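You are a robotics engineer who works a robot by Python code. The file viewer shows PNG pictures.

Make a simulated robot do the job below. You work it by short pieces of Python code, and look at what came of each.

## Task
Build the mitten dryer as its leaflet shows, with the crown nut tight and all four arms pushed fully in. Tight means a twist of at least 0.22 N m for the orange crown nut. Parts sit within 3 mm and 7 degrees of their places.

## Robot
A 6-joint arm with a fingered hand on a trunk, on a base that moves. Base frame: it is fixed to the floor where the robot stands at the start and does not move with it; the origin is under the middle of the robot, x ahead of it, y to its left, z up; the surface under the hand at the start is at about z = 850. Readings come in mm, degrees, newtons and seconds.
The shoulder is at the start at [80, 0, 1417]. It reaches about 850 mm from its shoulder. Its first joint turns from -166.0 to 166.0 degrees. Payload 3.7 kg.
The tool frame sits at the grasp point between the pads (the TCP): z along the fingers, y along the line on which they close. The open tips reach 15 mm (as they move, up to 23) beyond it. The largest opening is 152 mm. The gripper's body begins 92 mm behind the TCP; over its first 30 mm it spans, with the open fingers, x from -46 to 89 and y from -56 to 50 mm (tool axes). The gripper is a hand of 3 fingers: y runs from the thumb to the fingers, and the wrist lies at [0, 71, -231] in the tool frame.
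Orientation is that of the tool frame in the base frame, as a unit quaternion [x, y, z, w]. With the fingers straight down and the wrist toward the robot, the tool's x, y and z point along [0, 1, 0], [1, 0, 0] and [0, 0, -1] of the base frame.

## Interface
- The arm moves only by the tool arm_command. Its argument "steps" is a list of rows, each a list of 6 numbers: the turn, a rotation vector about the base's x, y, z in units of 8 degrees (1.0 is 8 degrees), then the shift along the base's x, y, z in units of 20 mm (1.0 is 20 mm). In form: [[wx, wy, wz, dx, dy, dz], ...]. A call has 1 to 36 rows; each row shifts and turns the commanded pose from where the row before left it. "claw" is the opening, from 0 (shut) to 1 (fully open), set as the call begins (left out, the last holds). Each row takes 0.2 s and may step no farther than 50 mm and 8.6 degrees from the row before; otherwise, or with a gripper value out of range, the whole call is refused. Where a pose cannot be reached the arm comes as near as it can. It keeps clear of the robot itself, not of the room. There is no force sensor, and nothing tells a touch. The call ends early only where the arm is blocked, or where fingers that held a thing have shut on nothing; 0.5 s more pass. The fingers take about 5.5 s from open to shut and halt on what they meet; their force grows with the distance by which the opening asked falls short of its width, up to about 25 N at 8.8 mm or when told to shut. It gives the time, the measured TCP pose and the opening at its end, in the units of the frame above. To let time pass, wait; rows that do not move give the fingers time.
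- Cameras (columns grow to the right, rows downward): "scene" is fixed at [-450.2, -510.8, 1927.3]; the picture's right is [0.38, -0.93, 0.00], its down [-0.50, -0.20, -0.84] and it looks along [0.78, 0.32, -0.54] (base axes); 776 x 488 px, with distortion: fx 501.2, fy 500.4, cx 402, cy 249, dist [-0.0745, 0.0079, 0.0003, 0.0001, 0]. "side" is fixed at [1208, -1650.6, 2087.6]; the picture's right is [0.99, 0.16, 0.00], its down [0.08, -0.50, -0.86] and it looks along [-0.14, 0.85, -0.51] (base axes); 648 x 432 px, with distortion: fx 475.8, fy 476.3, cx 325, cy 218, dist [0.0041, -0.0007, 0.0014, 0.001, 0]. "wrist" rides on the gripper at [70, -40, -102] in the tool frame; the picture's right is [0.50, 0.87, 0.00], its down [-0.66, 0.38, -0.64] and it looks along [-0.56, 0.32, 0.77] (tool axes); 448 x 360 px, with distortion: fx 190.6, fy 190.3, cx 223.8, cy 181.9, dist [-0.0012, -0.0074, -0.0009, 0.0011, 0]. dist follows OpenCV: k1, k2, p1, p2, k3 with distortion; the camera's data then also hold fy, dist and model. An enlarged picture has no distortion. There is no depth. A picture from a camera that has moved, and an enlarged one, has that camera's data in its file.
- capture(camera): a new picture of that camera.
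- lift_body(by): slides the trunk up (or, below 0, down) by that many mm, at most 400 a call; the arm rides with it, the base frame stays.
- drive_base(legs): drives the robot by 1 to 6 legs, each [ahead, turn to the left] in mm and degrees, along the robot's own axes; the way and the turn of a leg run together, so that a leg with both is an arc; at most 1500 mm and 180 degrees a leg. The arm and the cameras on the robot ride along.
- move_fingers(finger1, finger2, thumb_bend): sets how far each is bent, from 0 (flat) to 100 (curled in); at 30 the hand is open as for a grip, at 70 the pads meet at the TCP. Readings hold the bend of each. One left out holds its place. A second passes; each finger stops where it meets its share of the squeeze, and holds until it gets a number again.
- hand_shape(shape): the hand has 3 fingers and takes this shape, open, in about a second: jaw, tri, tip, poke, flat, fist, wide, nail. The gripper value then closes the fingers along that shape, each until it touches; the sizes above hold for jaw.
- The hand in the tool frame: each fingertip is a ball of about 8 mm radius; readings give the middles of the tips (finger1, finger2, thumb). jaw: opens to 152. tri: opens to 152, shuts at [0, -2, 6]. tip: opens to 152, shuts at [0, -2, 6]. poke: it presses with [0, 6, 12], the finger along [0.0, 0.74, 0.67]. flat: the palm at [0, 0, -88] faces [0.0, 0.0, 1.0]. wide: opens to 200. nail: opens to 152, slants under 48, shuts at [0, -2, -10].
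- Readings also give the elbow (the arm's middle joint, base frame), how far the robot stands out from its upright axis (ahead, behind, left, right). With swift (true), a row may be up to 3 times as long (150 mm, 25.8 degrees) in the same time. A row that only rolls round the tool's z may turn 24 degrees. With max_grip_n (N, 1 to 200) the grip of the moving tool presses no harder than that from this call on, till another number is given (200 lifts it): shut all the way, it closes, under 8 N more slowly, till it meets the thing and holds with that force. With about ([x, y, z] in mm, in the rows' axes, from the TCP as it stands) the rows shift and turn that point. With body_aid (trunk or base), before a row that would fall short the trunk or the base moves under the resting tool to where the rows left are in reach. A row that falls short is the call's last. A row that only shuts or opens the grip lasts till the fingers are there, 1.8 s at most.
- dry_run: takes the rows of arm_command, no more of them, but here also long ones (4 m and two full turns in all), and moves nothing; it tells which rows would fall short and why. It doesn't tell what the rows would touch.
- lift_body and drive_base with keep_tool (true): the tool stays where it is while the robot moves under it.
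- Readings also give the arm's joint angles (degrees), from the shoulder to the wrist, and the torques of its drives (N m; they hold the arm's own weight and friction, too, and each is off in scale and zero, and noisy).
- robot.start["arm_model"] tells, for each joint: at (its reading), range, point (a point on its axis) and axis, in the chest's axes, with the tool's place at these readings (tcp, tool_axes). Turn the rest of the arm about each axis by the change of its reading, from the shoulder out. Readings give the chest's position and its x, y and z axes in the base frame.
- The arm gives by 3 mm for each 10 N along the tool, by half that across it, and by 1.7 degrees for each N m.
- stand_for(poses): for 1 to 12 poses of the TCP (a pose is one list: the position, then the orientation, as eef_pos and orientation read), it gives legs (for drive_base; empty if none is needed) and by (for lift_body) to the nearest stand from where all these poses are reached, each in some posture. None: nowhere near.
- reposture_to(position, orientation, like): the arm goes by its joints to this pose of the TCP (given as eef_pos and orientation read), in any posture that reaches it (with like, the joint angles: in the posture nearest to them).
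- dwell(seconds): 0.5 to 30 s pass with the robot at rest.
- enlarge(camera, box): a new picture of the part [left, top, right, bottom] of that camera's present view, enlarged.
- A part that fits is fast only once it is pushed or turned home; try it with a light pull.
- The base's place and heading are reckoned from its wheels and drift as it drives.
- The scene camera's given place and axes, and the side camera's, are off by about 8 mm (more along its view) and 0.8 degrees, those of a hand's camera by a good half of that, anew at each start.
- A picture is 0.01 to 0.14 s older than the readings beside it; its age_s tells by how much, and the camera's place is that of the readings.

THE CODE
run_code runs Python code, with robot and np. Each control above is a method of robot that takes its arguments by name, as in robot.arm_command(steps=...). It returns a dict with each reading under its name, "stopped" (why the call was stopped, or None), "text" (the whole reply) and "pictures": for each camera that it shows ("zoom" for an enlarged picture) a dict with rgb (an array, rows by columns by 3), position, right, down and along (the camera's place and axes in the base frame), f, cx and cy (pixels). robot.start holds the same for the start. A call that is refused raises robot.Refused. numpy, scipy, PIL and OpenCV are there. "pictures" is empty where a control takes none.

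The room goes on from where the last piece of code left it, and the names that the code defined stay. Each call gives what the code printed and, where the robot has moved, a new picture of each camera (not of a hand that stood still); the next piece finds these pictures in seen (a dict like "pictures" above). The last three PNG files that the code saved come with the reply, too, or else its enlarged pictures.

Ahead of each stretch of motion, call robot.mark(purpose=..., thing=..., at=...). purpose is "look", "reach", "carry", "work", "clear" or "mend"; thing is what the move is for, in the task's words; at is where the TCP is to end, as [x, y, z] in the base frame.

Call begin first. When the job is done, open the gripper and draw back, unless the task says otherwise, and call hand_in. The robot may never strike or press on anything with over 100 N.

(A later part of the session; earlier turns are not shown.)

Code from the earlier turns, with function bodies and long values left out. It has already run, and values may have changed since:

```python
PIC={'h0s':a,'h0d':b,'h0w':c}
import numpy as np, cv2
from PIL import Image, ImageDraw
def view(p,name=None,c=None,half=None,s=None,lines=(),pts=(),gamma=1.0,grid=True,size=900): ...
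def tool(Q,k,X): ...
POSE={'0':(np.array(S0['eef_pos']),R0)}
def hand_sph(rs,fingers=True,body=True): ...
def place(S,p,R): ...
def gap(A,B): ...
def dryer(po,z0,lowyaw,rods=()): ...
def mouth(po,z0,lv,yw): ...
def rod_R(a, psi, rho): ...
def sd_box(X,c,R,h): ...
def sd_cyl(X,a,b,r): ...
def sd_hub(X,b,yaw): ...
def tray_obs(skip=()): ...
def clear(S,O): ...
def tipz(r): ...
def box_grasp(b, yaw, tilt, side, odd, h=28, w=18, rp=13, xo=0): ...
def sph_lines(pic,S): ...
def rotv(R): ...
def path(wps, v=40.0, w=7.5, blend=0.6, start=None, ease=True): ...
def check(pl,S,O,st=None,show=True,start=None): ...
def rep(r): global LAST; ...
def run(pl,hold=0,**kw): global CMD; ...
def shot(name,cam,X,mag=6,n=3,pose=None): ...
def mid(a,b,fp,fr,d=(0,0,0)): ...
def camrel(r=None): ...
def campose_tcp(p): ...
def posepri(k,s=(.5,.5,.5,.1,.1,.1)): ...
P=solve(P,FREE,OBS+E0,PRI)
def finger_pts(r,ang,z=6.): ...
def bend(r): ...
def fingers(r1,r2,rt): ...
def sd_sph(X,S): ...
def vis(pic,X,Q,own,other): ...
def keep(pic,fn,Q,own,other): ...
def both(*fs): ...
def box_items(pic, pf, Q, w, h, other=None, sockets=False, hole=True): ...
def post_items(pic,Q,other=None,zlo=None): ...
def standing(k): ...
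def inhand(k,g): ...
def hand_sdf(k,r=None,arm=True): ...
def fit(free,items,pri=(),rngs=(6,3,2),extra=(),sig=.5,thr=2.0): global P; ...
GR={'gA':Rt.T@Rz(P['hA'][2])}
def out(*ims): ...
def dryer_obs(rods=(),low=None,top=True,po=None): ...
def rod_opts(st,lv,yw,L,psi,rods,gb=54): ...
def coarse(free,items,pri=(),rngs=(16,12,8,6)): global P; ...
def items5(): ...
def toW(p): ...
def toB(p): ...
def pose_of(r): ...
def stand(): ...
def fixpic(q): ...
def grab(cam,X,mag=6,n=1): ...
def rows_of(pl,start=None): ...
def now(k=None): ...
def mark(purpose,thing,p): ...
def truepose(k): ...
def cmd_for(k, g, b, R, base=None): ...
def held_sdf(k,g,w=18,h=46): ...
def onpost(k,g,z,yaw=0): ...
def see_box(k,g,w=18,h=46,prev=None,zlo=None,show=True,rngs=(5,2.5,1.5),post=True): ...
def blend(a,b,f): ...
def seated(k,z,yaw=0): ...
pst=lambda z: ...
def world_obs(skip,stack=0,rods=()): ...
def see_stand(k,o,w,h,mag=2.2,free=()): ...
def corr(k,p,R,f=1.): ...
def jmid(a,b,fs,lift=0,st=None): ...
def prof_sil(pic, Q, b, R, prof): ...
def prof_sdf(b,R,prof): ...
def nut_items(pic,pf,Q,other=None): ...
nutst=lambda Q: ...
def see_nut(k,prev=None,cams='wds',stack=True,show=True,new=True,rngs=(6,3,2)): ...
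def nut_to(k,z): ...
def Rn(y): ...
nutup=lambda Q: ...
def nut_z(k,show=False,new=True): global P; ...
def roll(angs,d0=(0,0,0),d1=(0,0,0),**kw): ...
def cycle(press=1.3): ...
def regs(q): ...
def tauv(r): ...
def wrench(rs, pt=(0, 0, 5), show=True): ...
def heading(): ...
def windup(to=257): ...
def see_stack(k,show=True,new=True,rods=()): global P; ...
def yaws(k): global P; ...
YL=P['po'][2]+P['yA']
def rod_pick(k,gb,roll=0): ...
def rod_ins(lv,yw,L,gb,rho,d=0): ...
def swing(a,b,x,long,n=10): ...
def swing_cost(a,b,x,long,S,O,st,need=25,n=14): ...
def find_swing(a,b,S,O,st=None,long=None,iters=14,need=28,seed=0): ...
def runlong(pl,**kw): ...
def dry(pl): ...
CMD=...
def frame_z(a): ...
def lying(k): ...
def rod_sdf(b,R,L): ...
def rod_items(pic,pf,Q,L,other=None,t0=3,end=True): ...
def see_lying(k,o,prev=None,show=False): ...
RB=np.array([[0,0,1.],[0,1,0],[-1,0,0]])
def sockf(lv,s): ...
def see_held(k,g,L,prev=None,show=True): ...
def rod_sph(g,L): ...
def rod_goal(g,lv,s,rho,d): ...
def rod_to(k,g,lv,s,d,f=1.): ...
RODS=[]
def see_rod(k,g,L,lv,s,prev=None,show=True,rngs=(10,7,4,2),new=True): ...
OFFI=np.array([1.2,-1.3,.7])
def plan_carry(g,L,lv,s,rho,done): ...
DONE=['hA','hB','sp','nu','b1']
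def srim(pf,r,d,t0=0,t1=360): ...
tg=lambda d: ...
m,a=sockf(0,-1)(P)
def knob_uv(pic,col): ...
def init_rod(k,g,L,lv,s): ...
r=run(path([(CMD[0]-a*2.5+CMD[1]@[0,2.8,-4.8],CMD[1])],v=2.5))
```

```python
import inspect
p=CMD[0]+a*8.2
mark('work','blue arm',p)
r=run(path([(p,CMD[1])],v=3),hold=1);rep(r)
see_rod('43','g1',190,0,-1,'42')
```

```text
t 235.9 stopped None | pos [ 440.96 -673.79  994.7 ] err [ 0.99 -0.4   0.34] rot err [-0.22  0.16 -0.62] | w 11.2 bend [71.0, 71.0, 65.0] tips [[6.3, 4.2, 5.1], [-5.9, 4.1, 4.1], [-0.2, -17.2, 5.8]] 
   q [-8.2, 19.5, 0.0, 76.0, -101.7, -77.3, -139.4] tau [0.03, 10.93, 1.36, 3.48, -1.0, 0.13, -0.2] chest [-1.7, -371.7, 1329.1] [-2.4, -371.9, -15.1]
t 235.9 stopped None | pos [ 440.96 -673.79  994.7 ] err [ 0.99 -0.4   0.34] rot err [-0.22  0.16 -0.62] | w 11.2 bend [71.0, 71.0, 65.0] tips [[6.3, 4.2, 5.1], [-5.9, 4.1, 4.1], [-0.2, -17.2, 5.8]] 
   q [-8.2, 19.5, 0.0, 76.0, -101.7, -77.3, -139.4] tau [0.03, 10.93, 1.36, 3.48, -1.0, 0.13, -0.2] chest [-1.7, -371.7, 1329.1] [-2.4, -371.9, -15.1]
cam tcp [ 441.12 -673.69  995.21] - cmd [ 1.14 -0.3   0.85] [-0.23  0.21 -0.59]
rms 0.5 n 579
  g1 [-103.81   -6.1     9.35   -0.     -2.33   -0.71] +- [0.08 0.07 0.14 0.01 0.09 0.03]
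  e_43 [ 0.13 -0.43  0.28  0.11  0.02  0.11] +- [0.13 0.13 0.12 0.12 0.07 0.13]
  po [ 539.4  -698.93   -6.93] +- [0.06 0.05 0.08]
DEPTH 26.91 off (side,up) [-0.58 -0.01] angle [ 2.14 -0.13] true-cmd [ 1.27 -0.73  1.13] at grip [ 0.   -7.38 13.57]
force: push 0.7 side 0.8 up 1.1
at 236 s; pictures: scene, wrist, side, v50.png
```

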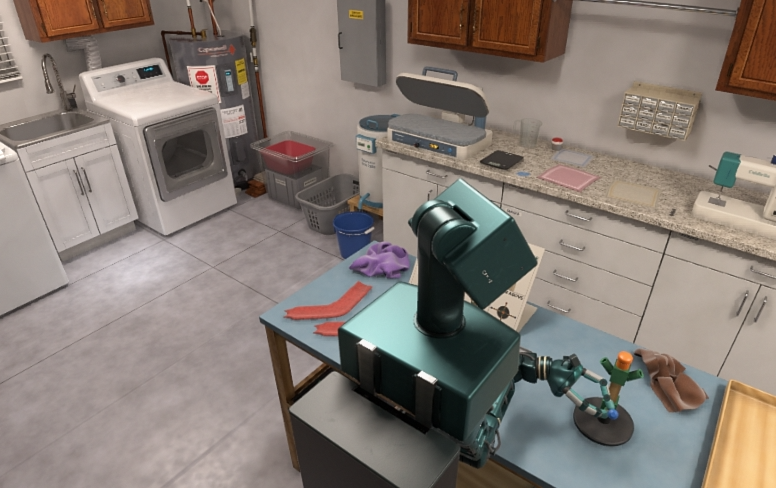

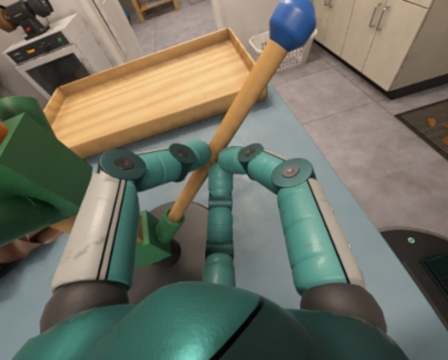

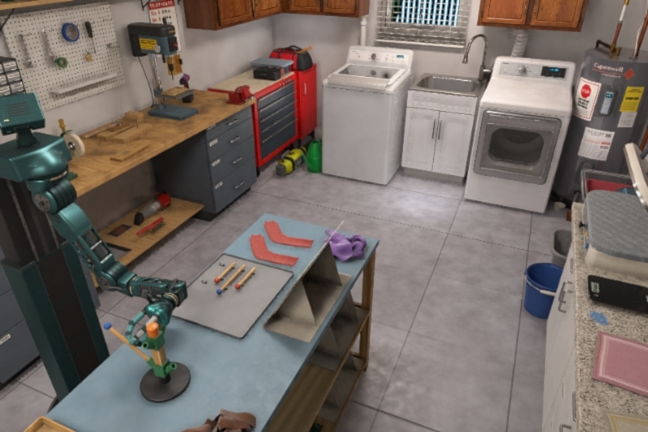

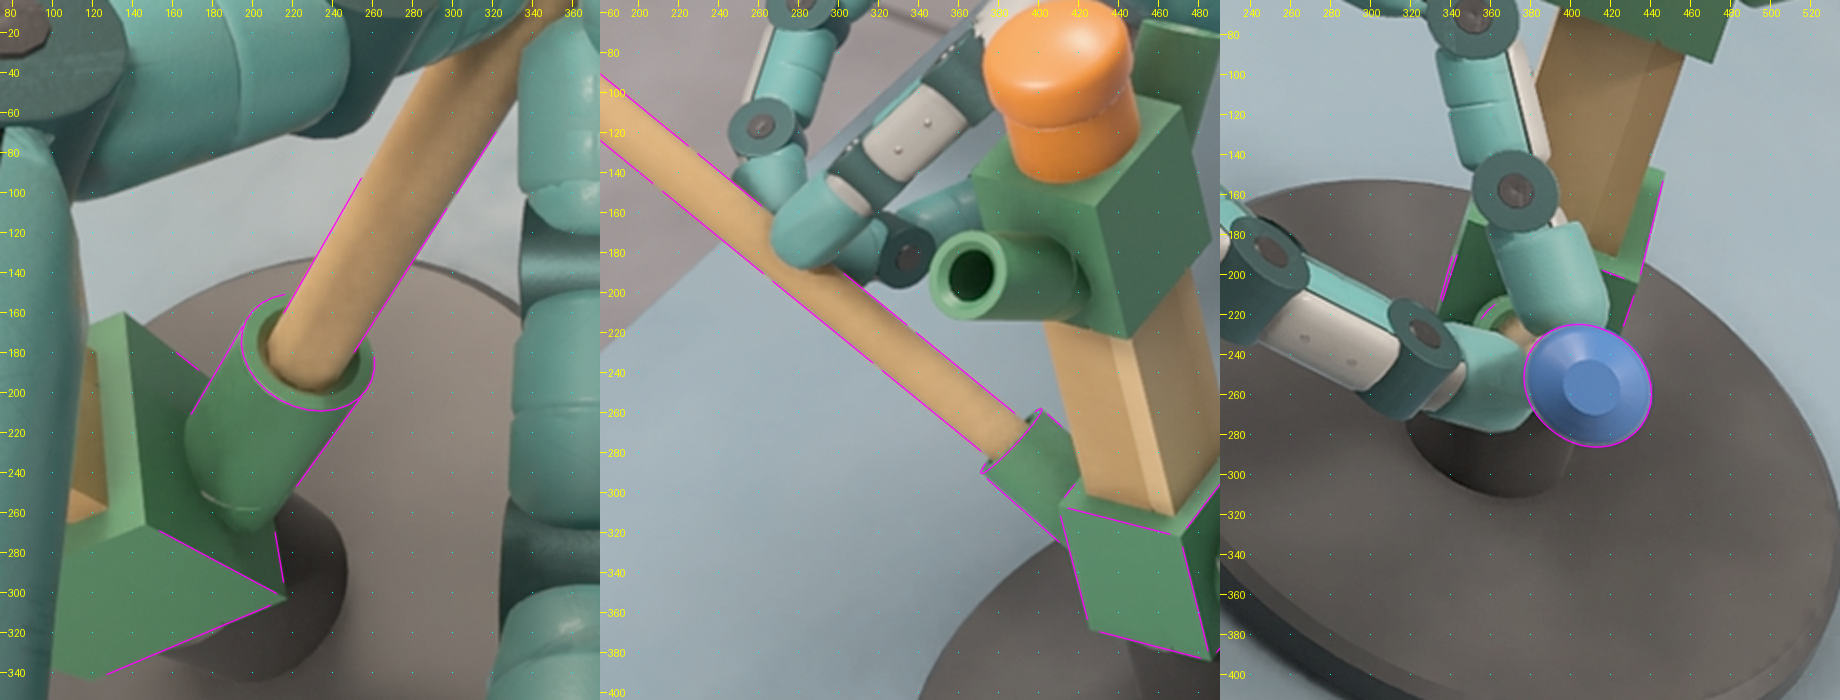

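```python
out(*[Image.open(n).convert('RGB') for n in ('z1.png','z2.png')])
m,a=sockf(0,-1)(P)
shot('q1','wrist',m-a*16,6,4,'43');shot('q2','side',m-a*16,6,4)
out(view(PIC['q1'],s=2,gamma=.7),view(PIC['q2'],c=m-a*16,half=(90,90),s=4,gamma=.7))
```

```text
at 236 s; pictures: v51.png, v52.png
```

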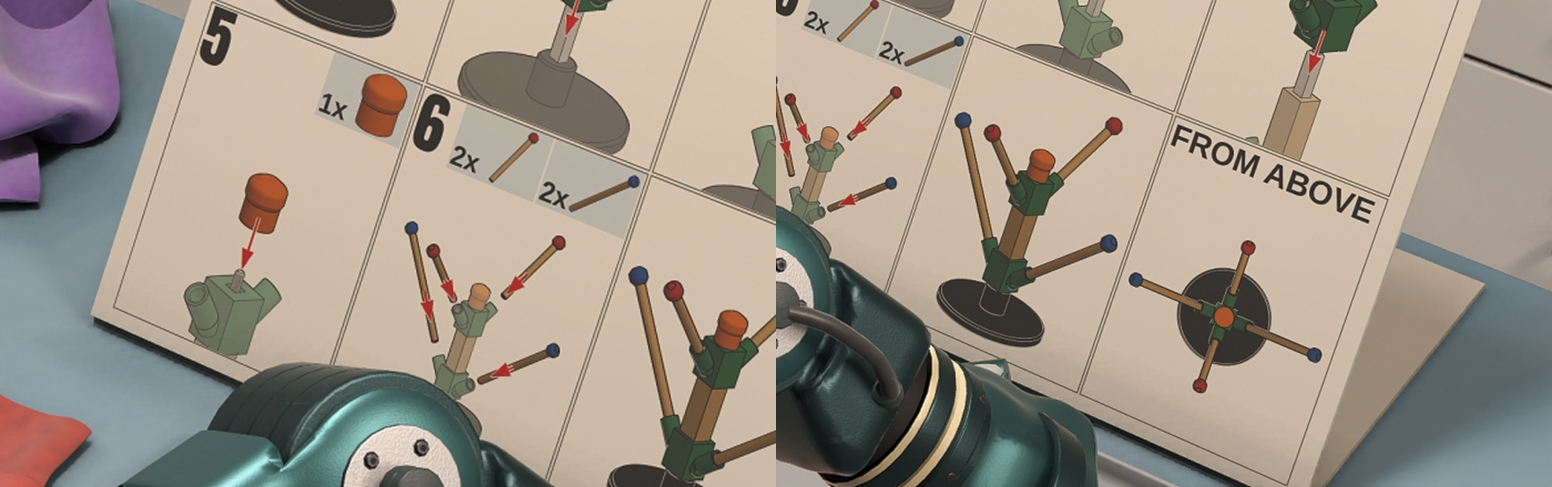

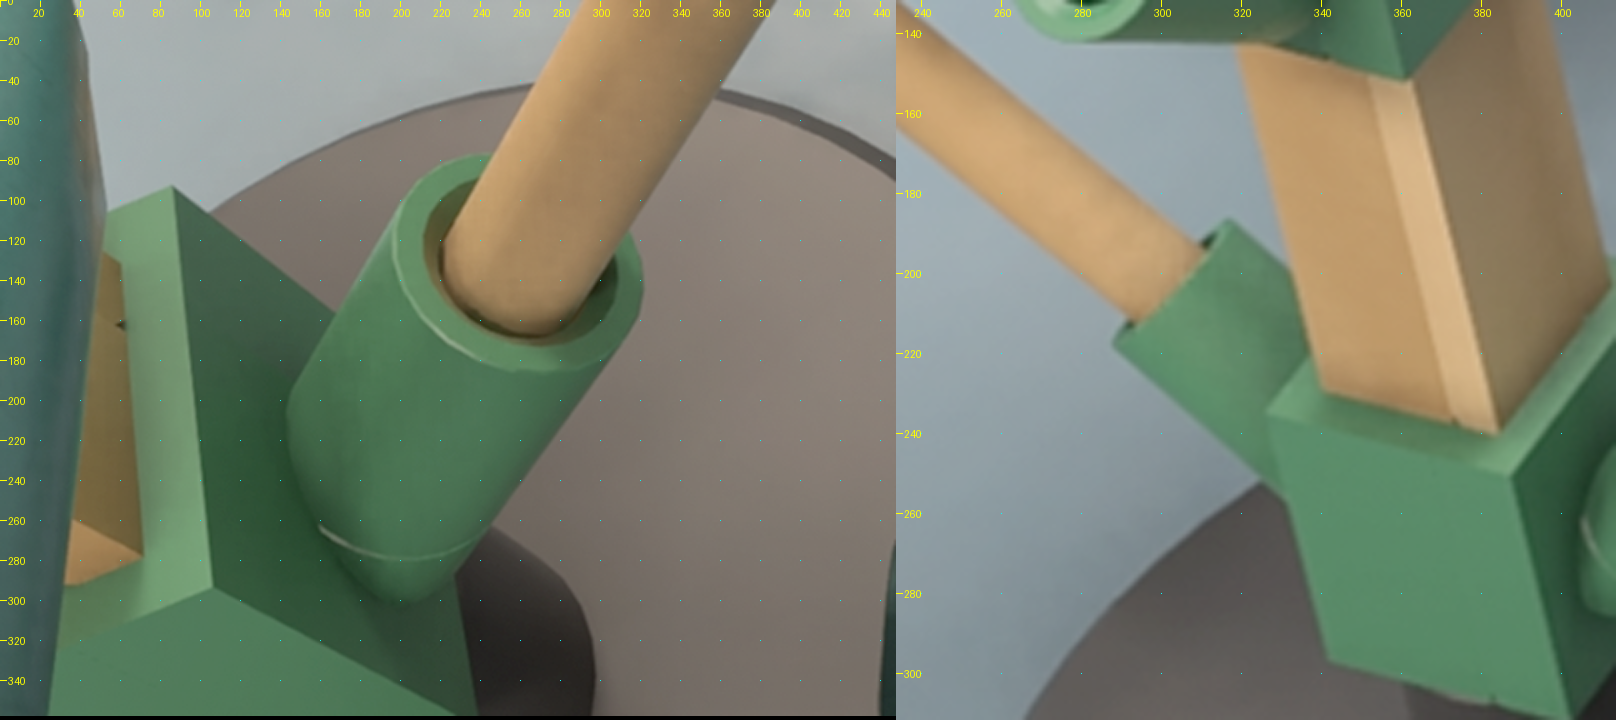

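```python
import cv2
from scipy.ndimage import map_coordinates
im=np.array(Image.open('z2.png').convert('RGB')).astype(float);gl=(im/255).mean(2)
def blob_edge(c,r0,r1,skip=None,n=180):
    pts=[]
    for t in np.linspace(0,2*np.pi,n,endpoint=False):
        d=np.array([np.cos(t),np.sin(t)]);rs=np.arange(r0,r1,.1);v=map_coordinates(gl,[c[1]+rs*d[1],c[0]+rs*d[0]],order=3)
        if v[-10:].min()<.62: continue
        gq=np.gradient(v);i=np.argmax(gq);pts.append(c+rs[i]*d)
    pts=np.array(pts,np.float32)
    for _ in range(4):
        (cx,cy),(A,B),an=cv2.fitEllipse(pts);an_=np.radians(an);M=np.diag([2/A,2/B])@np.array([[np.cos(an_),np.sin(an_)],[-np.sin(an_),np.cos(an_)]])
        e=(np.linalg.norm((pts-[cx,cy])@M.T,axis=1)-1)*A/2;pts=pts[np.abs(e)<max(2*e.std(),.15)]
    return np.array([cx,cy]),A,B,M,e.std(),len(pts)
D_=blob_edge(np.array([1224-776,317.]),36,55);print(D_)
K_=[blob_edge(np.array(c,float)-[776,0],3,11) for c in ((1136,280),(1315,355),(1248,247),(1200,386))]
for k in K_: print(k[0],k[1],k[2],k[4])
for ol in (0,1,1.5):
    sc=75+ol
    sb=np.linalg.norm(D_[3]@(K_[0][0]-K_[1][0]))*sc;sr=np.linalg.norm(D_[3]@(K_[2][0]-K_[3][0]))*sc
    print(ol,'span',sb,sr,'depth',190.3-(sb/2-44.8)/.7071,135-(sr/2-44.8)/.7071,'knob r',np.mean([k[1]+k[2] for k in K_])/(D_[1]+D_[2])*sc)
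out(Image.open('z2.png').convert('RGB').crop((340,220,560,410)).resize((1100,950),Image.BICUBIC))
```

```text
(array([447.77, 316.35]), 93.62598419189453, 98.669189453125, array([[-0.02,  0.01],
       [-0.01, -0.02]]), np.float64(0.08463259148552776), 128)
[359.57 279.39] 14.416215896606445 14.811461448669434 0.13304981518738365
[538.02 354.72] 14.73114013671875 15.27614688873291 0.14539803195637296
[471.7  247.34] 14.773542404174805 15.121498107910156 0.11406904554636142
[423.52 385.31] 14.393914222717285 14.804353713989258 0.087692770666638
0 span 302.0890855803975 227.78120620376927 depth 40.04608571602495 37.29019501925521 knob r 11.537757673843965
1 span 306.11694005480285 230.81828895315286 depth 37.19793518964585 35.1426326169192 knob r 11.691594442828551
1.5 span 308.13086729200546 232.33683032784464 depth 35.77385992645631 34.0688514157512 knob r 11.768512827320844
at 236 s; pictures: v53.png
```

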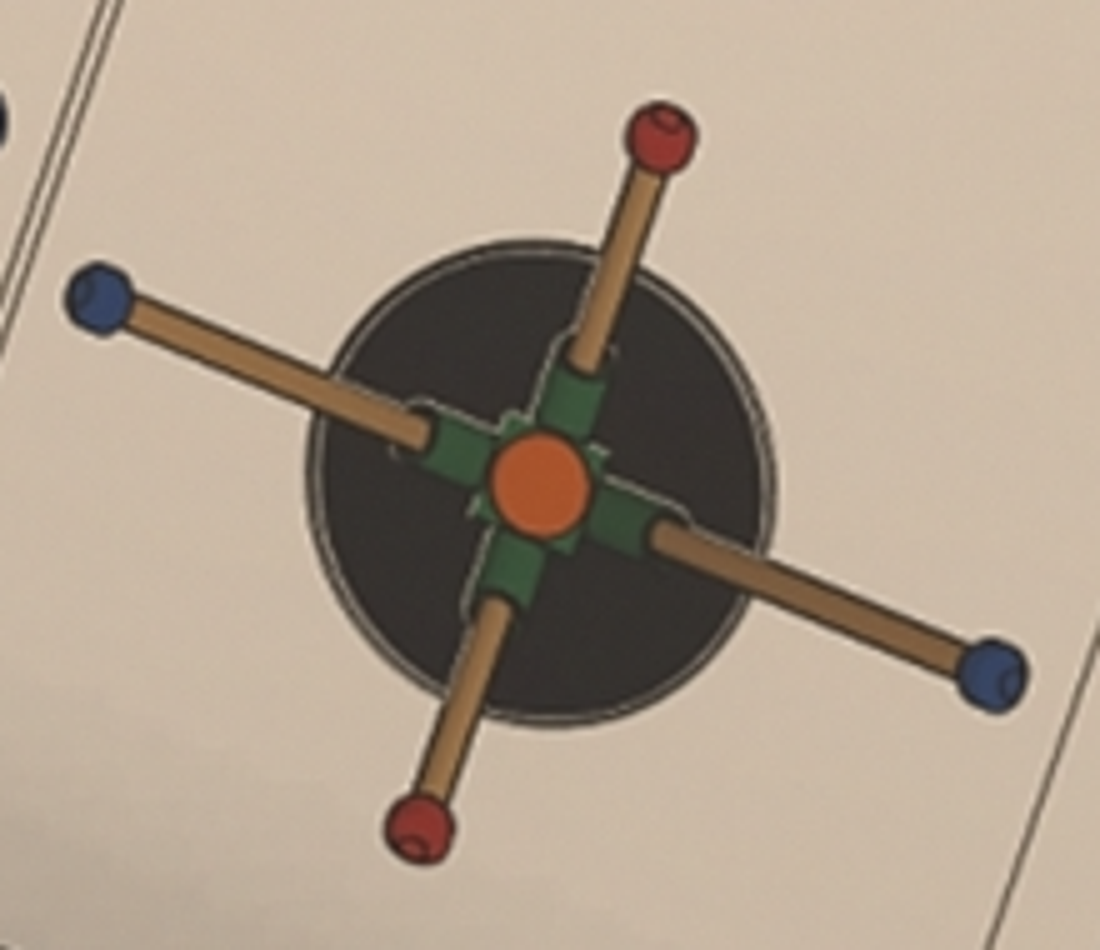

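```python
p=CMD[0]-a*11.+CMD[1][:,2]*.4
mark('work','blue arm',p)
r=run(path([(p,CMD[1])],v=4));
see_rod('44','g1',190,0,-1,'43')
```

```text
t 237.2 stopped None | pos [ 447.56 -674.48  989.7 ] err [0.02 0.27 3.23] rot err [-0.35  0.32 -0.8 ] | w 11.2 bend [71.0, 71.0, 65.0] tips [[7.0, 3.9, 5.1], [-5.9, 4.1, 4.1], [-1.0, -15.7, 5.7]] 
   q [-8.2, 21.1, 0.0, 72.0, -102.5, -78.0, -137.0] tau [-0.17, 11.76, 0.84, 2.55, -0.34, 0.81, 0.22] chest [-2.9, -371.0, 1330.0] [-2.5, -371.9, -15.1]
cam tcp [ 447.   -673.62  989.44] - cmd [-0.54  1.12  2.97] [-0.45  0.35 -0.79]
rms 0.57 n 558
  g1 [-100.35   -5.31   11.02   -0.     -2.68   -0.89] +- [0.12 0.08 0.16 0.01 0.1  0.04]
  e_44 [-0.16  0.67  2.85 -0.08 -0.07  0.17] +- [0.14 0.14 0.15 0.12 0.07 0.14]
  po [ 539.35 -698.91   -6.78] +- [0.05 0.05 0.09]
DEPTH 29.46 off (side,up) [-0.61  0.27] angle [ 2.04 -0.09] true-cmd [-0.69  1.79  5.82] at grip [ 0.   -6.87 15.72]
force: push 6.6 side 2.3 up 2.2
at 237 s; pictures: scene, wrist, side, v54.png
```

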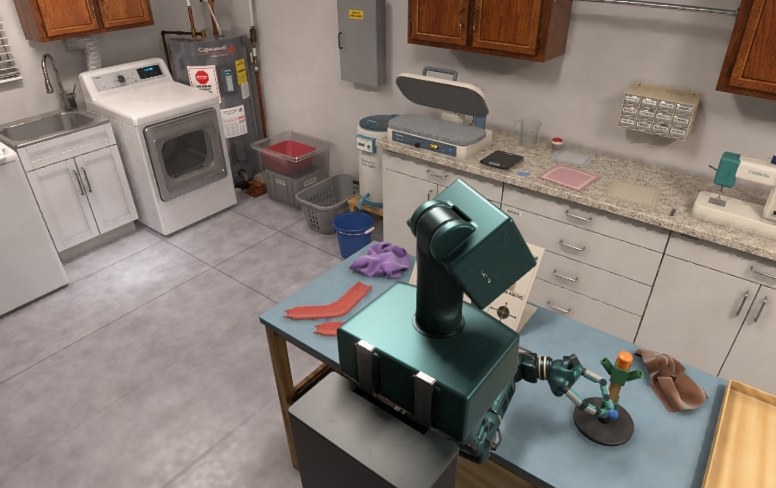

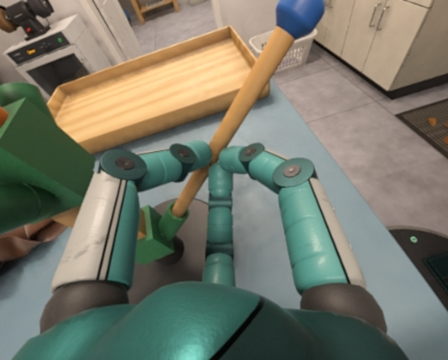

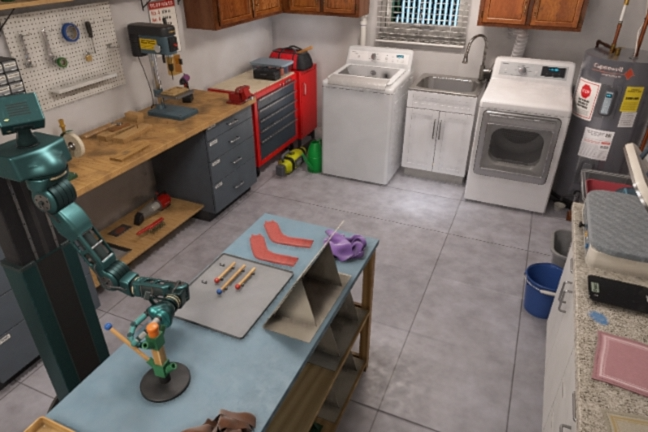

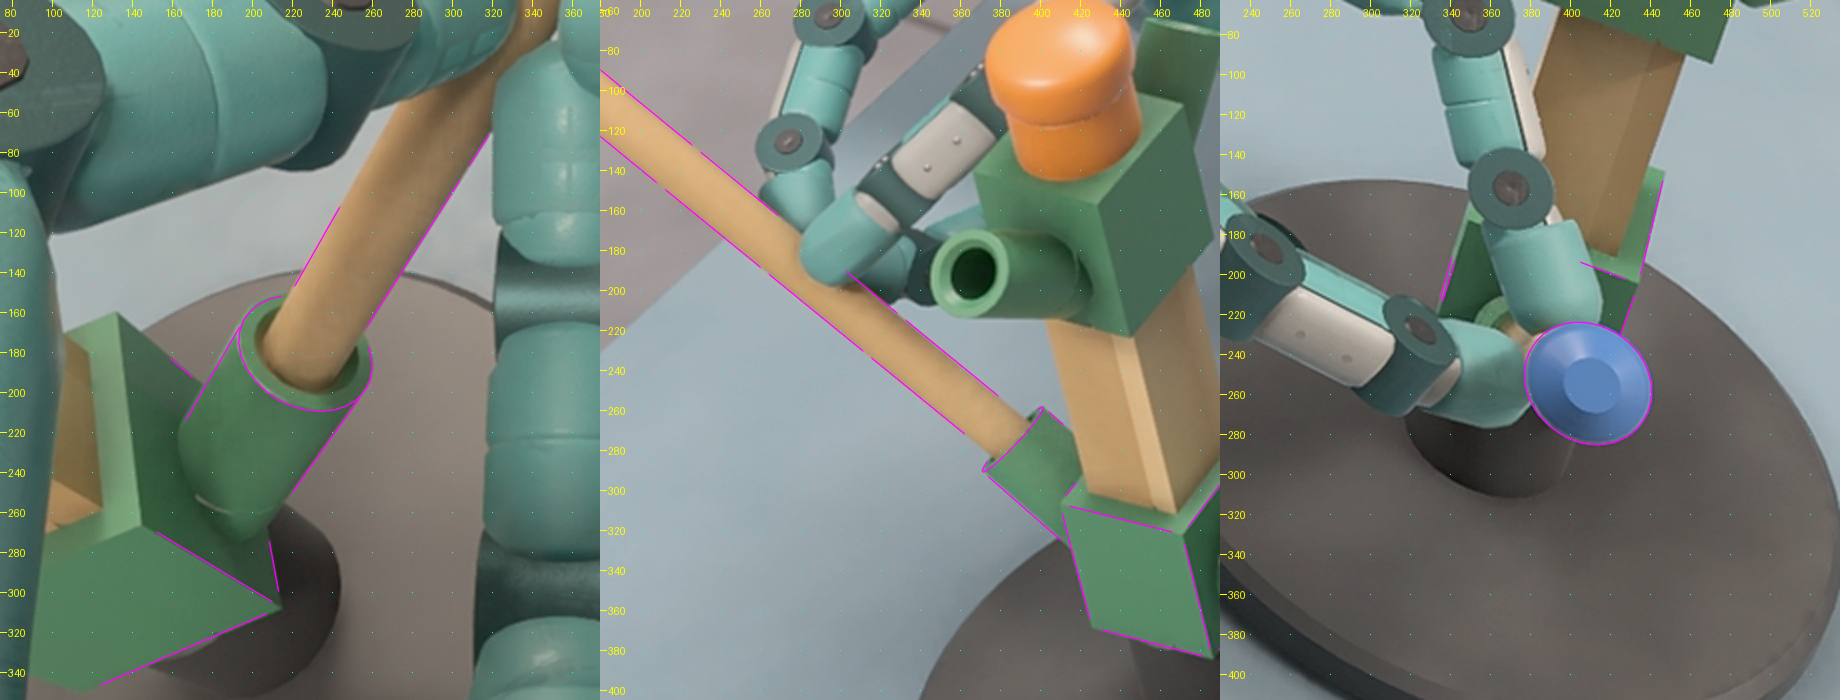

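```python
RODS.append((0,YL+180,190))
O=world_obs(DONE,4,RODS);print(O.keys())
S=hand_sph([28,28,28])
pk=rod_pick('b2',80);pre=(pk[0]+[0,0,40]-[1.3,-1.2,0],pk[1])
back=(CMD[0]-CMD[1][:,2]*35+a*3,CMD[1])
W=find_swing(back,pre,S,O)
pl=path([(*back,16)]+W,v=42,w=8.3,blend=.5);print(len(pl))
print([clear(place(S,*x),O) for x in pl]);dry([CMD]+pl)
print(np.round([x[0] for x in pl]))
for rho in (-60,-72,-85,-100):
    P['g2']=np.array([-110,-3.8,6.5,0,0,0.]);GR['g2']=RB
    g_=rod_goal('g2',0,1,rho,-29);print(rho,g_[0],clear(place(S,*g_),O))
    try: check([g_],S,O,start=g_)
    except Exception as e: print(e)
```

```text
dict_keys(['r1', 'b2', 'r2', 'top', 'post', 'leaf', 'h0', 'spc', 'h1', 'nut', 'rod172'])
long False cost 26.0 [ -6. -13.   5.  -2.  -0.  -1.   2.   3.  -2.   0.   0.   0.]
16
[(6.5, 'rod172'), (15.1, 'rod172'), (24.0, 'h1'), (44.4, 'h1'), (77.1, 'h1'), (81.2, 'top'), (78.4, 'top'), (76.1, 'top'), (74.1, 'top'), (70.3, 'top'), (60.9, 'b2'), (43.5, 'b2'), (36.9, 'b2'), (35.2, 'b2'), (31.2, 'b2'), (29.7, 'b2')]
every row is in reach
[[ 449. -670.  988.]
 [ 454. -657.  993.]
 [ 459. -639.  996.]
 [ 468. -606.  991.]
 [ 477. -568.  985.]
 [ 486. -530.  979.]
 [ 496. -491.  972.]
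 [ 505. -452.  966.]
 [ 514. -414.  960.]
 [ 523. -376.  954.]
 [ 533. -337.  947.]
 [ 542. -299.  940.]
 [ 553. -261.  932.]
 [ 563. -224.  925.]
 [ 572. -190.  918.]
 [ 576. -176.  915.]]
-60 [ 636.5  -707.41 1004.41] (9.2, 'h1')
[ 636. -707. 1004.] margin 50 [  2.  34.  78. -14. -65.  89.] (9.2, 'h1') (96.8, 'h1')
rows 1 min margin 50 hand (9.2, 'h1') arm (96.8, 'h1') max dq 0
-72 [ 637.3  -706.23 1003.76] (19.4, 'h1')
[ 637. -706. 1004.] margin 55 [ -2.  37.  65. -33. -60. 104.] (19.4, 'h1') (113.6, 'h1')
rows 1 min margin 55 hand (19.4, 'h1') arm (113.6, 'h1') max dq 0
-85 [ 638.33 -705.21 1002.86] (29.0, 'spc')
[ 638. -705. 1003.] margin 37 [ -6.  47.  39. -56. -56. 128.] (29.0, 'spc') (134.9, 'h1')
rows 1 min margin 37 hand (29.0, 'spc') arm (134.9, 'h1') max dq 0
-100 [ 639.67 -704.46 1001.63] (35.6, 'spc')
[ 640. -704. 1002.] margin -99 None (35.6, 'spc') None
min() iterable argument is empty
at 237 s; pictures: scene, wrist, side
```

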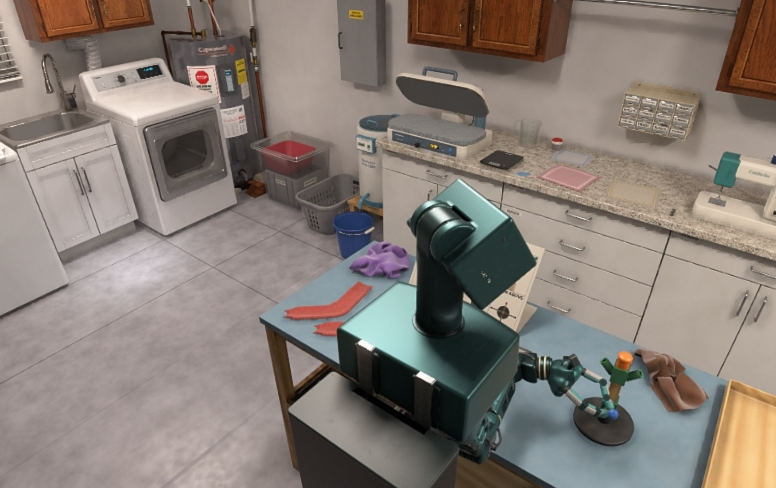

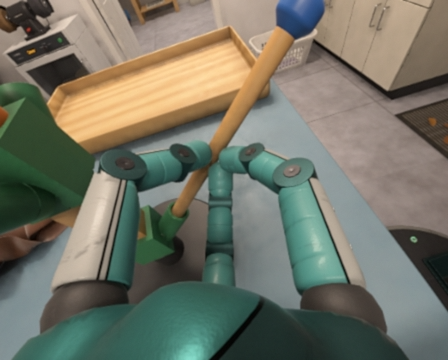

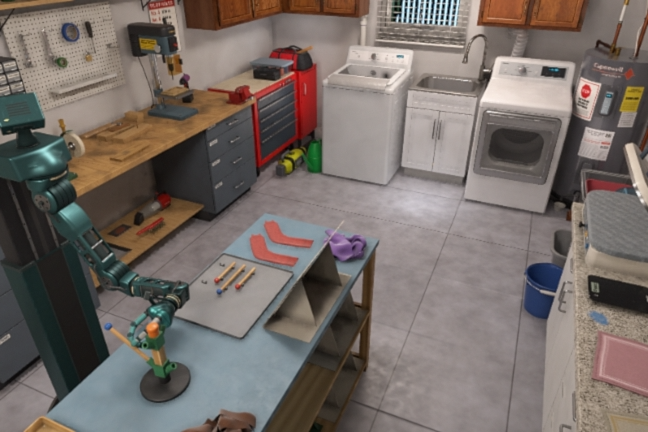

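```python
print(clear(place(S,*CMD),{k:v for k,v in O.items() if not k.startswith('rod')}))
mark('clear','blue arm',CMD[0])
r=run([CMD],claw=0.26)
assert r['stopped'] is None
mark('reach','second blue arm',pk[0])
r=run(pl)
see_lying('45','b2',show=True)
see_stack('45',new=False,rods=RODS)
```

```text
(18.4, 'h1')
t 238.2 stopped None | pos [ 448.46 -675.17  988.4 ] err [ 0.93 -0.43  1.93] rot err [-0.31  0.14 -0.69] | w 40.1 bend [60.0, 60.0, 60.0] tips [[24.5, 13.5, 6.2], [-23.9, 14.2, 6.4], [0.7, -28.4, 5.2]] 
   q [-8.0, 21.1, 0.0, 71.9, -102.3, -77.7, -136.9] tau [-0.56, 10.48, 0.64, 3.82, -0.96, 0.17, -0.13] chest [-2.1, -372.2, 1329.9] [-2.4, -371.9, -15.1]
t 241.9 stopped None | pos [ 578.31 -174.6   917.3 ] err [2.32 1.4  2.61] rot err [-0.44  0.38  0.09] | w 40.0 bend [60.0, 60.0, 60.0] tips [[24.5, 13.5, 6.2], [-25.0, 13.9, 6.4], [0.7, -28.4, 5.2]] 
   q [-43.4, 37.5, 0.0, 75.2, -26.3, -82.4, -141.0] tau [0.55, 14.61, 0.9, 3.67, -0.01, 0.65, -0.11] chest [-1.9, -372.3, 1329.9] [-2.4, -371.9, -15.1]
cam tcp [ 579.29 -174.68  917.69] - cmd [3.31 1.33 3.  ] [-0.35  0.41 -0.02]
rms 0.51 n 166
  e_45 [ 0.8   0.44  1.21 -0.04  0.01 -0.  ] +- [0.11 0.15 0.21 0.1  0.1  0.04]
true-cmd [4.1  1.76 4.21] [-0.38  0.42 -0.03]
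rod in tool [-0.45 -1.79 51.16] dir [-1.    0.   -0.01] from knob 83.59065014695338
rms 0.65 n 783
  po [ 539.48 -698.88   -6.78] +- [0.03 0.02 0.  ]
  zA 899.92 +- 0.06
  yA -0.75 +- 0.09
  zS 946.07 +- 0.12
  yS -1.3 +- 0.25
  zB 1016.05 +- 0.05
  yB -1.9 +- 0.08
yaws: lower -7.52 spacer -8.08 upper -8.68
at 242 s; pictures: scene, wrist, side, v55.png, v56.png
```

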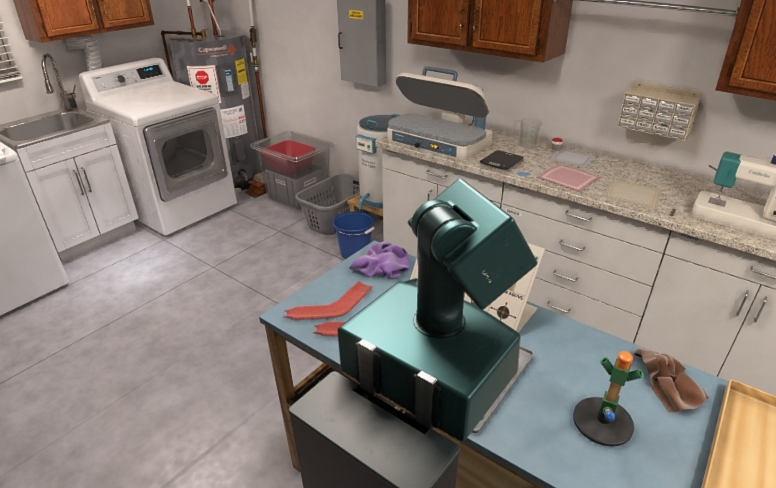

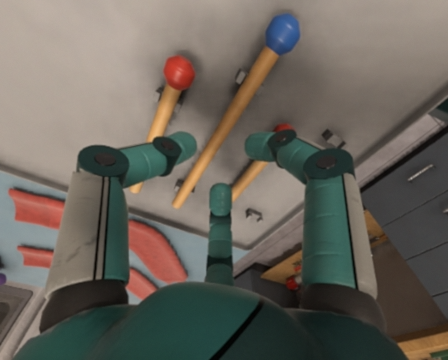

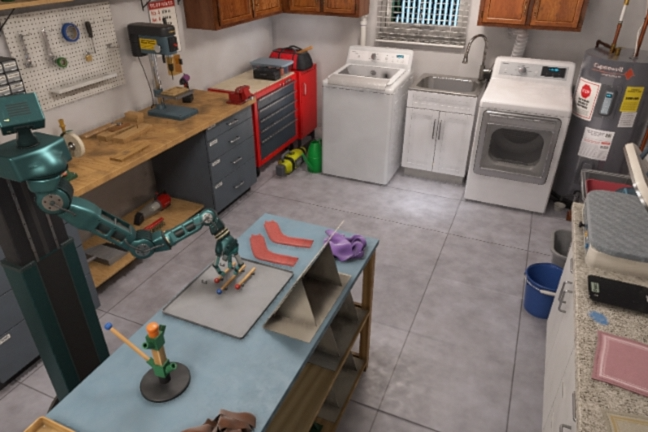

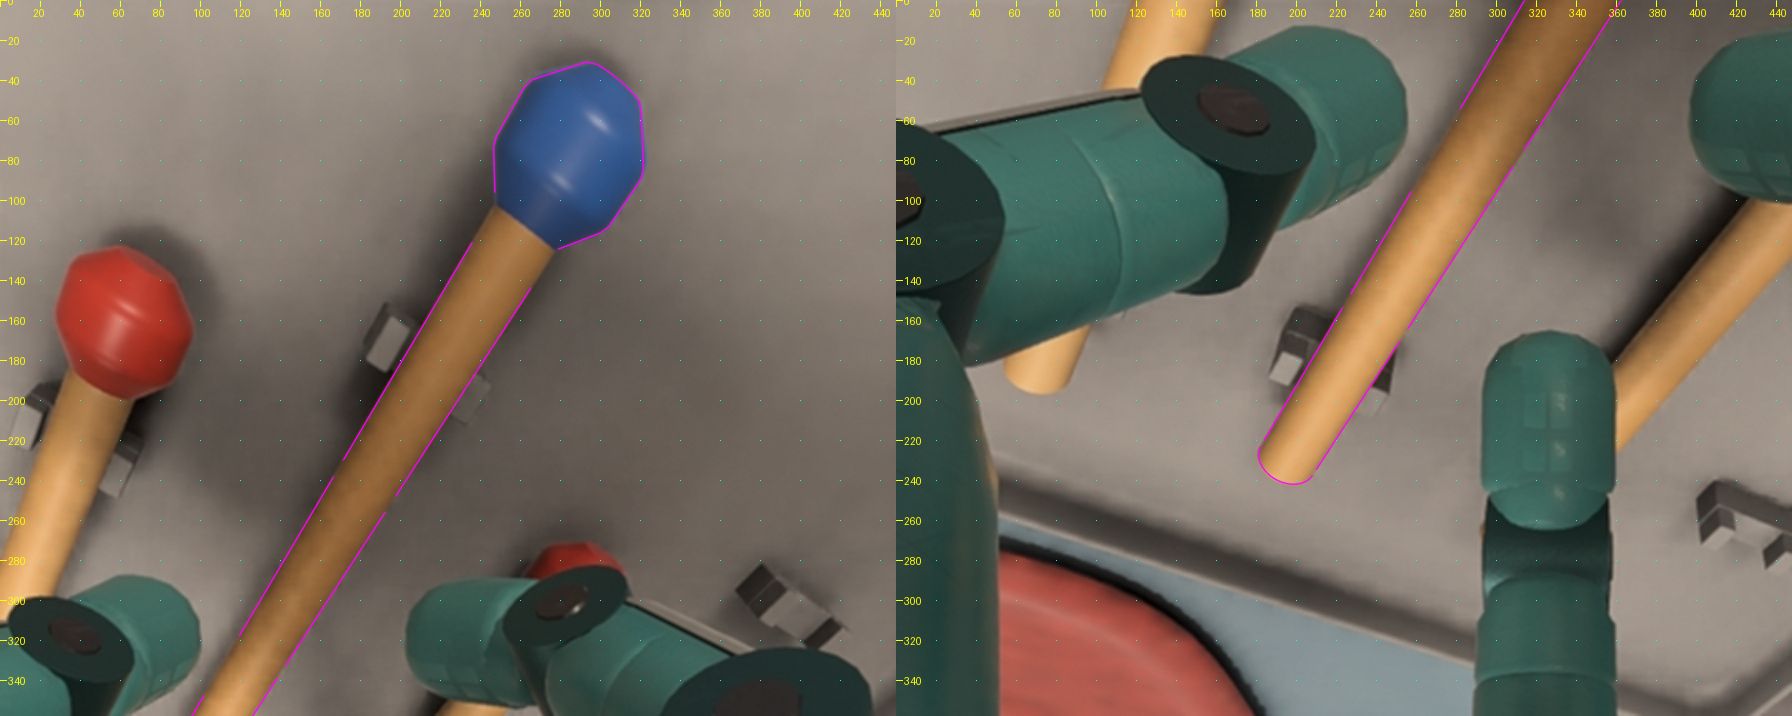

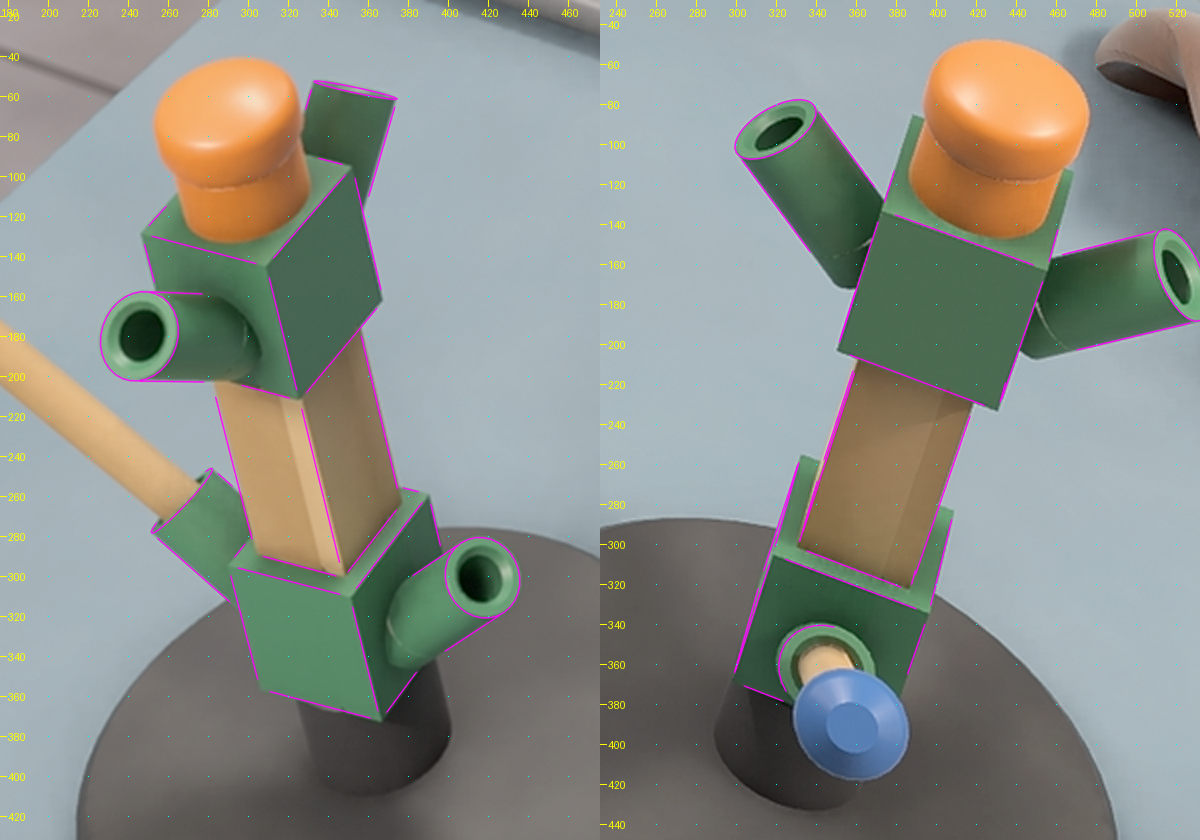

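```python
print([k for k in PIC.keys()][60:])
import copy
def yaw_from(keys,k):
    global P
    P0=copy.deepcopy(P);hs=hand_sdf(k);O=world_obs([],4,[]);I=[]
    for c in keys:
        I+=box_items(c,seated('B','zB',90),P,18,46,both(hs,O['nut']),True,False)
    import io,contextlib
    with contextlib.redirect_stdout(io.StringIO()): fit(['yB'],I,[],rngs=(5,3,2),thr=1.5)
    y=P['po'][2]+P['yB'];P.clear();P.update(P0);return y
for k in POSE:
    for ks in (['D'+k,'S'+k],['d'+k]):
        if all(c in PIC for c in ks) and k.isdigit() and int(k)>21:
            try: print(k,ks,round(yaw_from(ks,k),2))
            except Exception as e: print(k,ks,'x',e)
```

```text
['d10', 'w10', 'w11', 'd11', 'w12', 'd12', 'w13', 'd13', 's13', 'w14', 'd14', 's14', 'w15', 'd15', 's15', 'd16', 'w16', 'd17', 'w18', 'd18', 'nu18w', 'w19', 'd19', 'w20', 'd20', 's20', 'w21', 'd21', 's21', 'd22', 's22', 'w24', 'd24', 's24', 'w25', 'd25', 'w26', 'd26', 's26', 'w27', 'd27', 's27', 'w28', 'd28', 's28', 'w29', 'd29', 's29', 'dn2', 'sn2', 'dn3', 'sn3', 'dn4', 'sn4', 'dn5', 'sn5', 'dn6', 'sn6', 'dn7', 'sn7', 'dn8', 'sn8', 'dn9', 'sn9', 'dn10', 'sn10', 'dn11', 'sn11', 'dn12', 'sn12', 'dn13', 'sn13', 'dn14', 'sn14', 'dn15', 'sn15', 'dn16', 'sn16', 'dn17', 'sn17', 'dn18', 'sn18', 'dn19', 'sn19', 'dn20', 'sn20', 'dn21', 'sn21', 'dn22', 'sn22', 'dn23', 'sn23', 'dn24', 'sn24', 'D30', 'S30', 'Dn25', 'Sn25', 'Dn26', 'Sn26', 'wa31', 'wb31', 'wc31', 'd31', 'wa32', 'wb32', 'wa33', 'wb33', 'wa34', 'wb34', 'd34', 's34', 'wa35', 'wb35', 'd35', 's35', 'wa36', 'wb36', 'd36', 's36', 'wa37', 'wb37', 'd37', 's37', 'wa38', 'wb38', 'd38', 's38', 'wa39', 'wb39', 'd39', 's39', 'wa40', 'wb40', 'd40', 's40', 't40', 't40d', 'wa41', 'wb41', 'd41', 's41', 'wa42', 'wb42', 'd42', 's42', 'wa43', 'wb43', 'd43', 's43', 'q1', 'q2', 'wa44',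 'wb44', 'd44', 's44', 'wa45', 'wb45', 'D45', 'S45']
22 ['d22'] -7.63
24 ['d24'] x need at least one array to concatenate
25 ['d25'] -6.28
26 ['d26'] -6.8
27 ['d27'] -6.85
28 ['d28'] -6.77
29 ['d29'] -7.38
30 ['D30', 'S30'] -9.53
31 ['d31'] x need at least one array to concatenate
34 ['d34'] -9.41
35 ['d35'] -8.96
36 ['d36'] -8.81
37 ['d37'] -9.1
38 ['d38'] -9.0
39 ['d39'] -9.05
40 ['d40'] -9.02
41 ['d41'] -8.86
42 ['d42'] -8.63
43 ['d43'] -8.84
44 ['d44'] -8.9
45 ['D45', 'S45'] -8.74
at 242 s; pictures: none, as the robot has not moved
```

```python
YU=-8.7;YL=-7.5
tgt=corr('45',*pk);tgt=(tgt[0]+[.5,.5,1.3],tgt[1])
r=run(path([tgt],v=10))
see_lying('46','b2','45')
```

```text
t 243.5 stopped None | pos [ 575.42 -180.1   871.5 ] err [ 1.73 -1.64 -0.28] rot err [-0.71  0.67 -0.09] | w 40.0 bend [60.0, 60.0, 60.0] tips [[24.5, 13.5, 6.2], [-25.0, 13.9, 6.4], [0.7, -28.4, 5.2]] 
   q [-43.2, 34.8, 0.0, 70.3, -26.9, -75.6, -137.7] tau [-0.04, 13.64, 0.69, 3.32, -0.26, 0.6, -0.06] chest [-2.0, -372.4, 1329.9] [-2.4, -371.9, -15.1]
cam tcp [ 576.77 -178.82  874.45] - cmd [ 3.09 -0.36  2.67] [-0.76  0.59 -0.1 ]
rms 0.46 n 170
  e_46 [-0.38  0.12 -0.26  0.09 -0.02  0.02] +- [0.06 0.04 0.17 0.09 0.1  0.03]
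true-cmd [ 2.71 -0.24  2.41] [-0.68  0.57 -0.08]
rod in tool [-0.06 -4.01  6.45] dir [-1.    0.   -0.01] from knob 78.32557894408895
at 243 s; pictures: scene, wrist, side, 955_zoom.png, 957_zoom.png, 958_zoom.png
```

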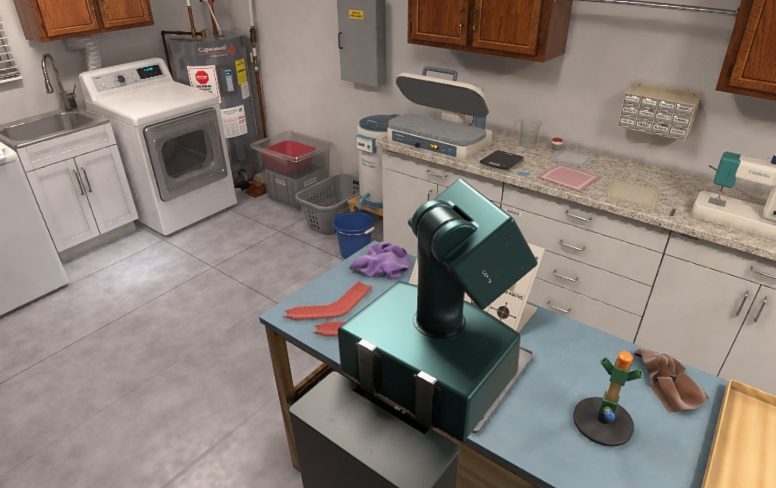

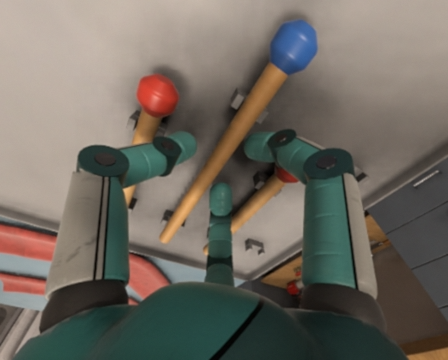

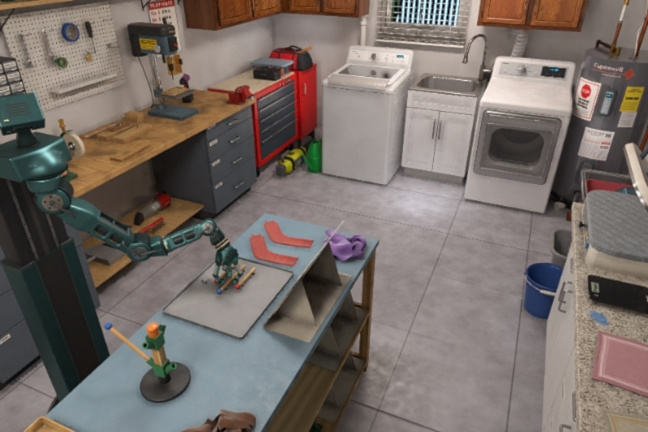

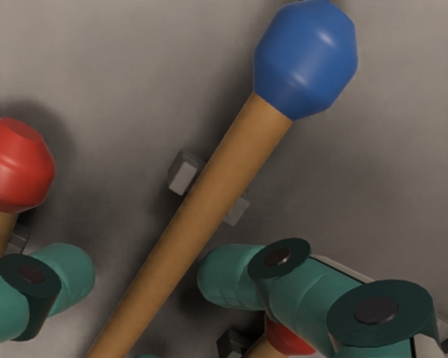

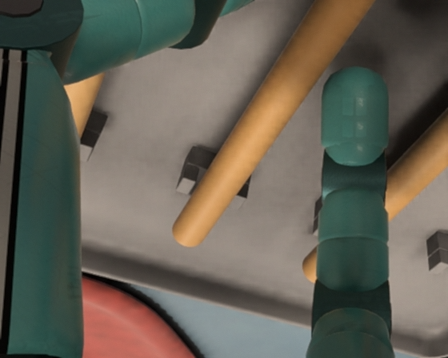

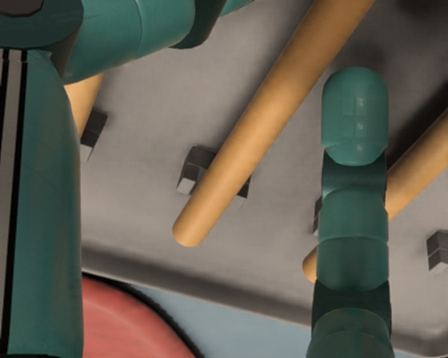

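```python
r=fingers(17,17,9.5)
GR['g2']=RB;P['g2']=np.array([-(190-78.3),-3.8,6.5,0,0,0.])
see_held('47','g2',190,'46')
DONE.append('b2')
pl,fin=plan_carry('g2',190,0,1,-72,DONE);print(len(pl),fin,OFFI);dry(pl)
print(np.round([x[0] for x in pl]))
```

```text
t 244.7 stopped None | pos [ 575.62 -179.3   872.5 ] err [ 1.93 -0.84  0.72] rot err [-0.71  0.67 -0.09] | w 12.7 bend [64.0, 64.0, 69.0] tips [[17.2, 10.1, 7.1], [-16.7, 9.4, 7.2], [-1.0, -12.5, 6.6]] 
   q [-43.2, 34.8, 0.0, 70.3, -26.9, -75.5, -137.7] tau [-0.82, 13.77, 0.65, 3.6, 0.12, 0.2, -0.05] chest [-0.6, -373.1, 1329.8] [-2.4, -371.9, -15.1]
cam tcp [ 576.17 -177.86  873.81] - cmd [2.48 0.6  2.03] [-0.61  0.73 -0.06]
rms 0.47 n 147
  g2 [-111.71   -1.32    4.4    -0.     -0.35   -0.28] +- [0.05 0.06 0.12 0.01 0.12 0.04]
rod at grip [ 0.   -1.87  5.08]
long True cost 46.1 [-5. 25. 16. -6. 10.  5. -5. -8.  2.  2.  1. -3.]
rows 36 min margin 32 hand (3.1, 'h0') arm (71.9, 'top') max dq 13
[5.1, 16.6, 24.3, 32.2, 34.7, 33.0, 31.7, 30.9, 30.7, 31.1, 32.2, 34.1, 36.7, 40.3, 44.6, 50.0, 46.8, 40.7, 36.1, 33.4, 32.7, 34.1, 37.8, 43.7, 51.9, 48.9, 45.1, 36.8, 31.3, 30.9, 34.2, 36.0, 32.8, 31.8, 33.7, 32.2, 20.7, 8.3, 3.1]
39 [ 638.86 -706.58 1002.65] [ 1.2 -1.3  0.7]
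every row is in reach
[[ 574. -178.  877.]
 [ 574. -178.  890.]
 [ 574. -179.  903.]
 [ 575. -188.  913.]
 [ 577. -204.  920.]
 [ 580. -221.  927.]
 [ 582. -237.  933.]
 [ 585. -254.  940.]
 [ 588. -270.  946.]
 [ 591. -287.  953.]
 [ 595. -303.  959.]
 [ 598. -319.  965.]
 [ 602. -336.  970.]
 [ 606. -352.  976.]
 [ 611. -368.  981.]
 [ 615. -384.  986.]
 [ 620. -400.  991.]
 [ 625. -416.  996.]
 [ 629. -432. 1000.]
 [ 634. -448. 1004.]
 [ 639. -464. 1008.]
 [ 643. -480. 1012.]
 [ 647. -497. 1015.]
 [ 651. -513. 1019.]
 [ 655. -530. 1022.]
 [ 659. -546. 1025.]
 [ 663. -563. 1028.]
 [ 666. -580. 1031.]
 [ 669. -597. 1034.]
 [ 672. -614. 1037.]
 [ 675. -631. 1040.]
 [ 678. -648. 1043.]
 [ 681. -665. 1045.]
 [ 684. -682. 1048.]
 [ 686. -699. 1051.]
 [ 685. -711. 1049.]
 [ 677. -712. 1041.]
 [ 668. -710. 1032.]
 [ 665. -710. 1029.]]
at 245 s; pictures: scene, wrist, side, v57.png
```

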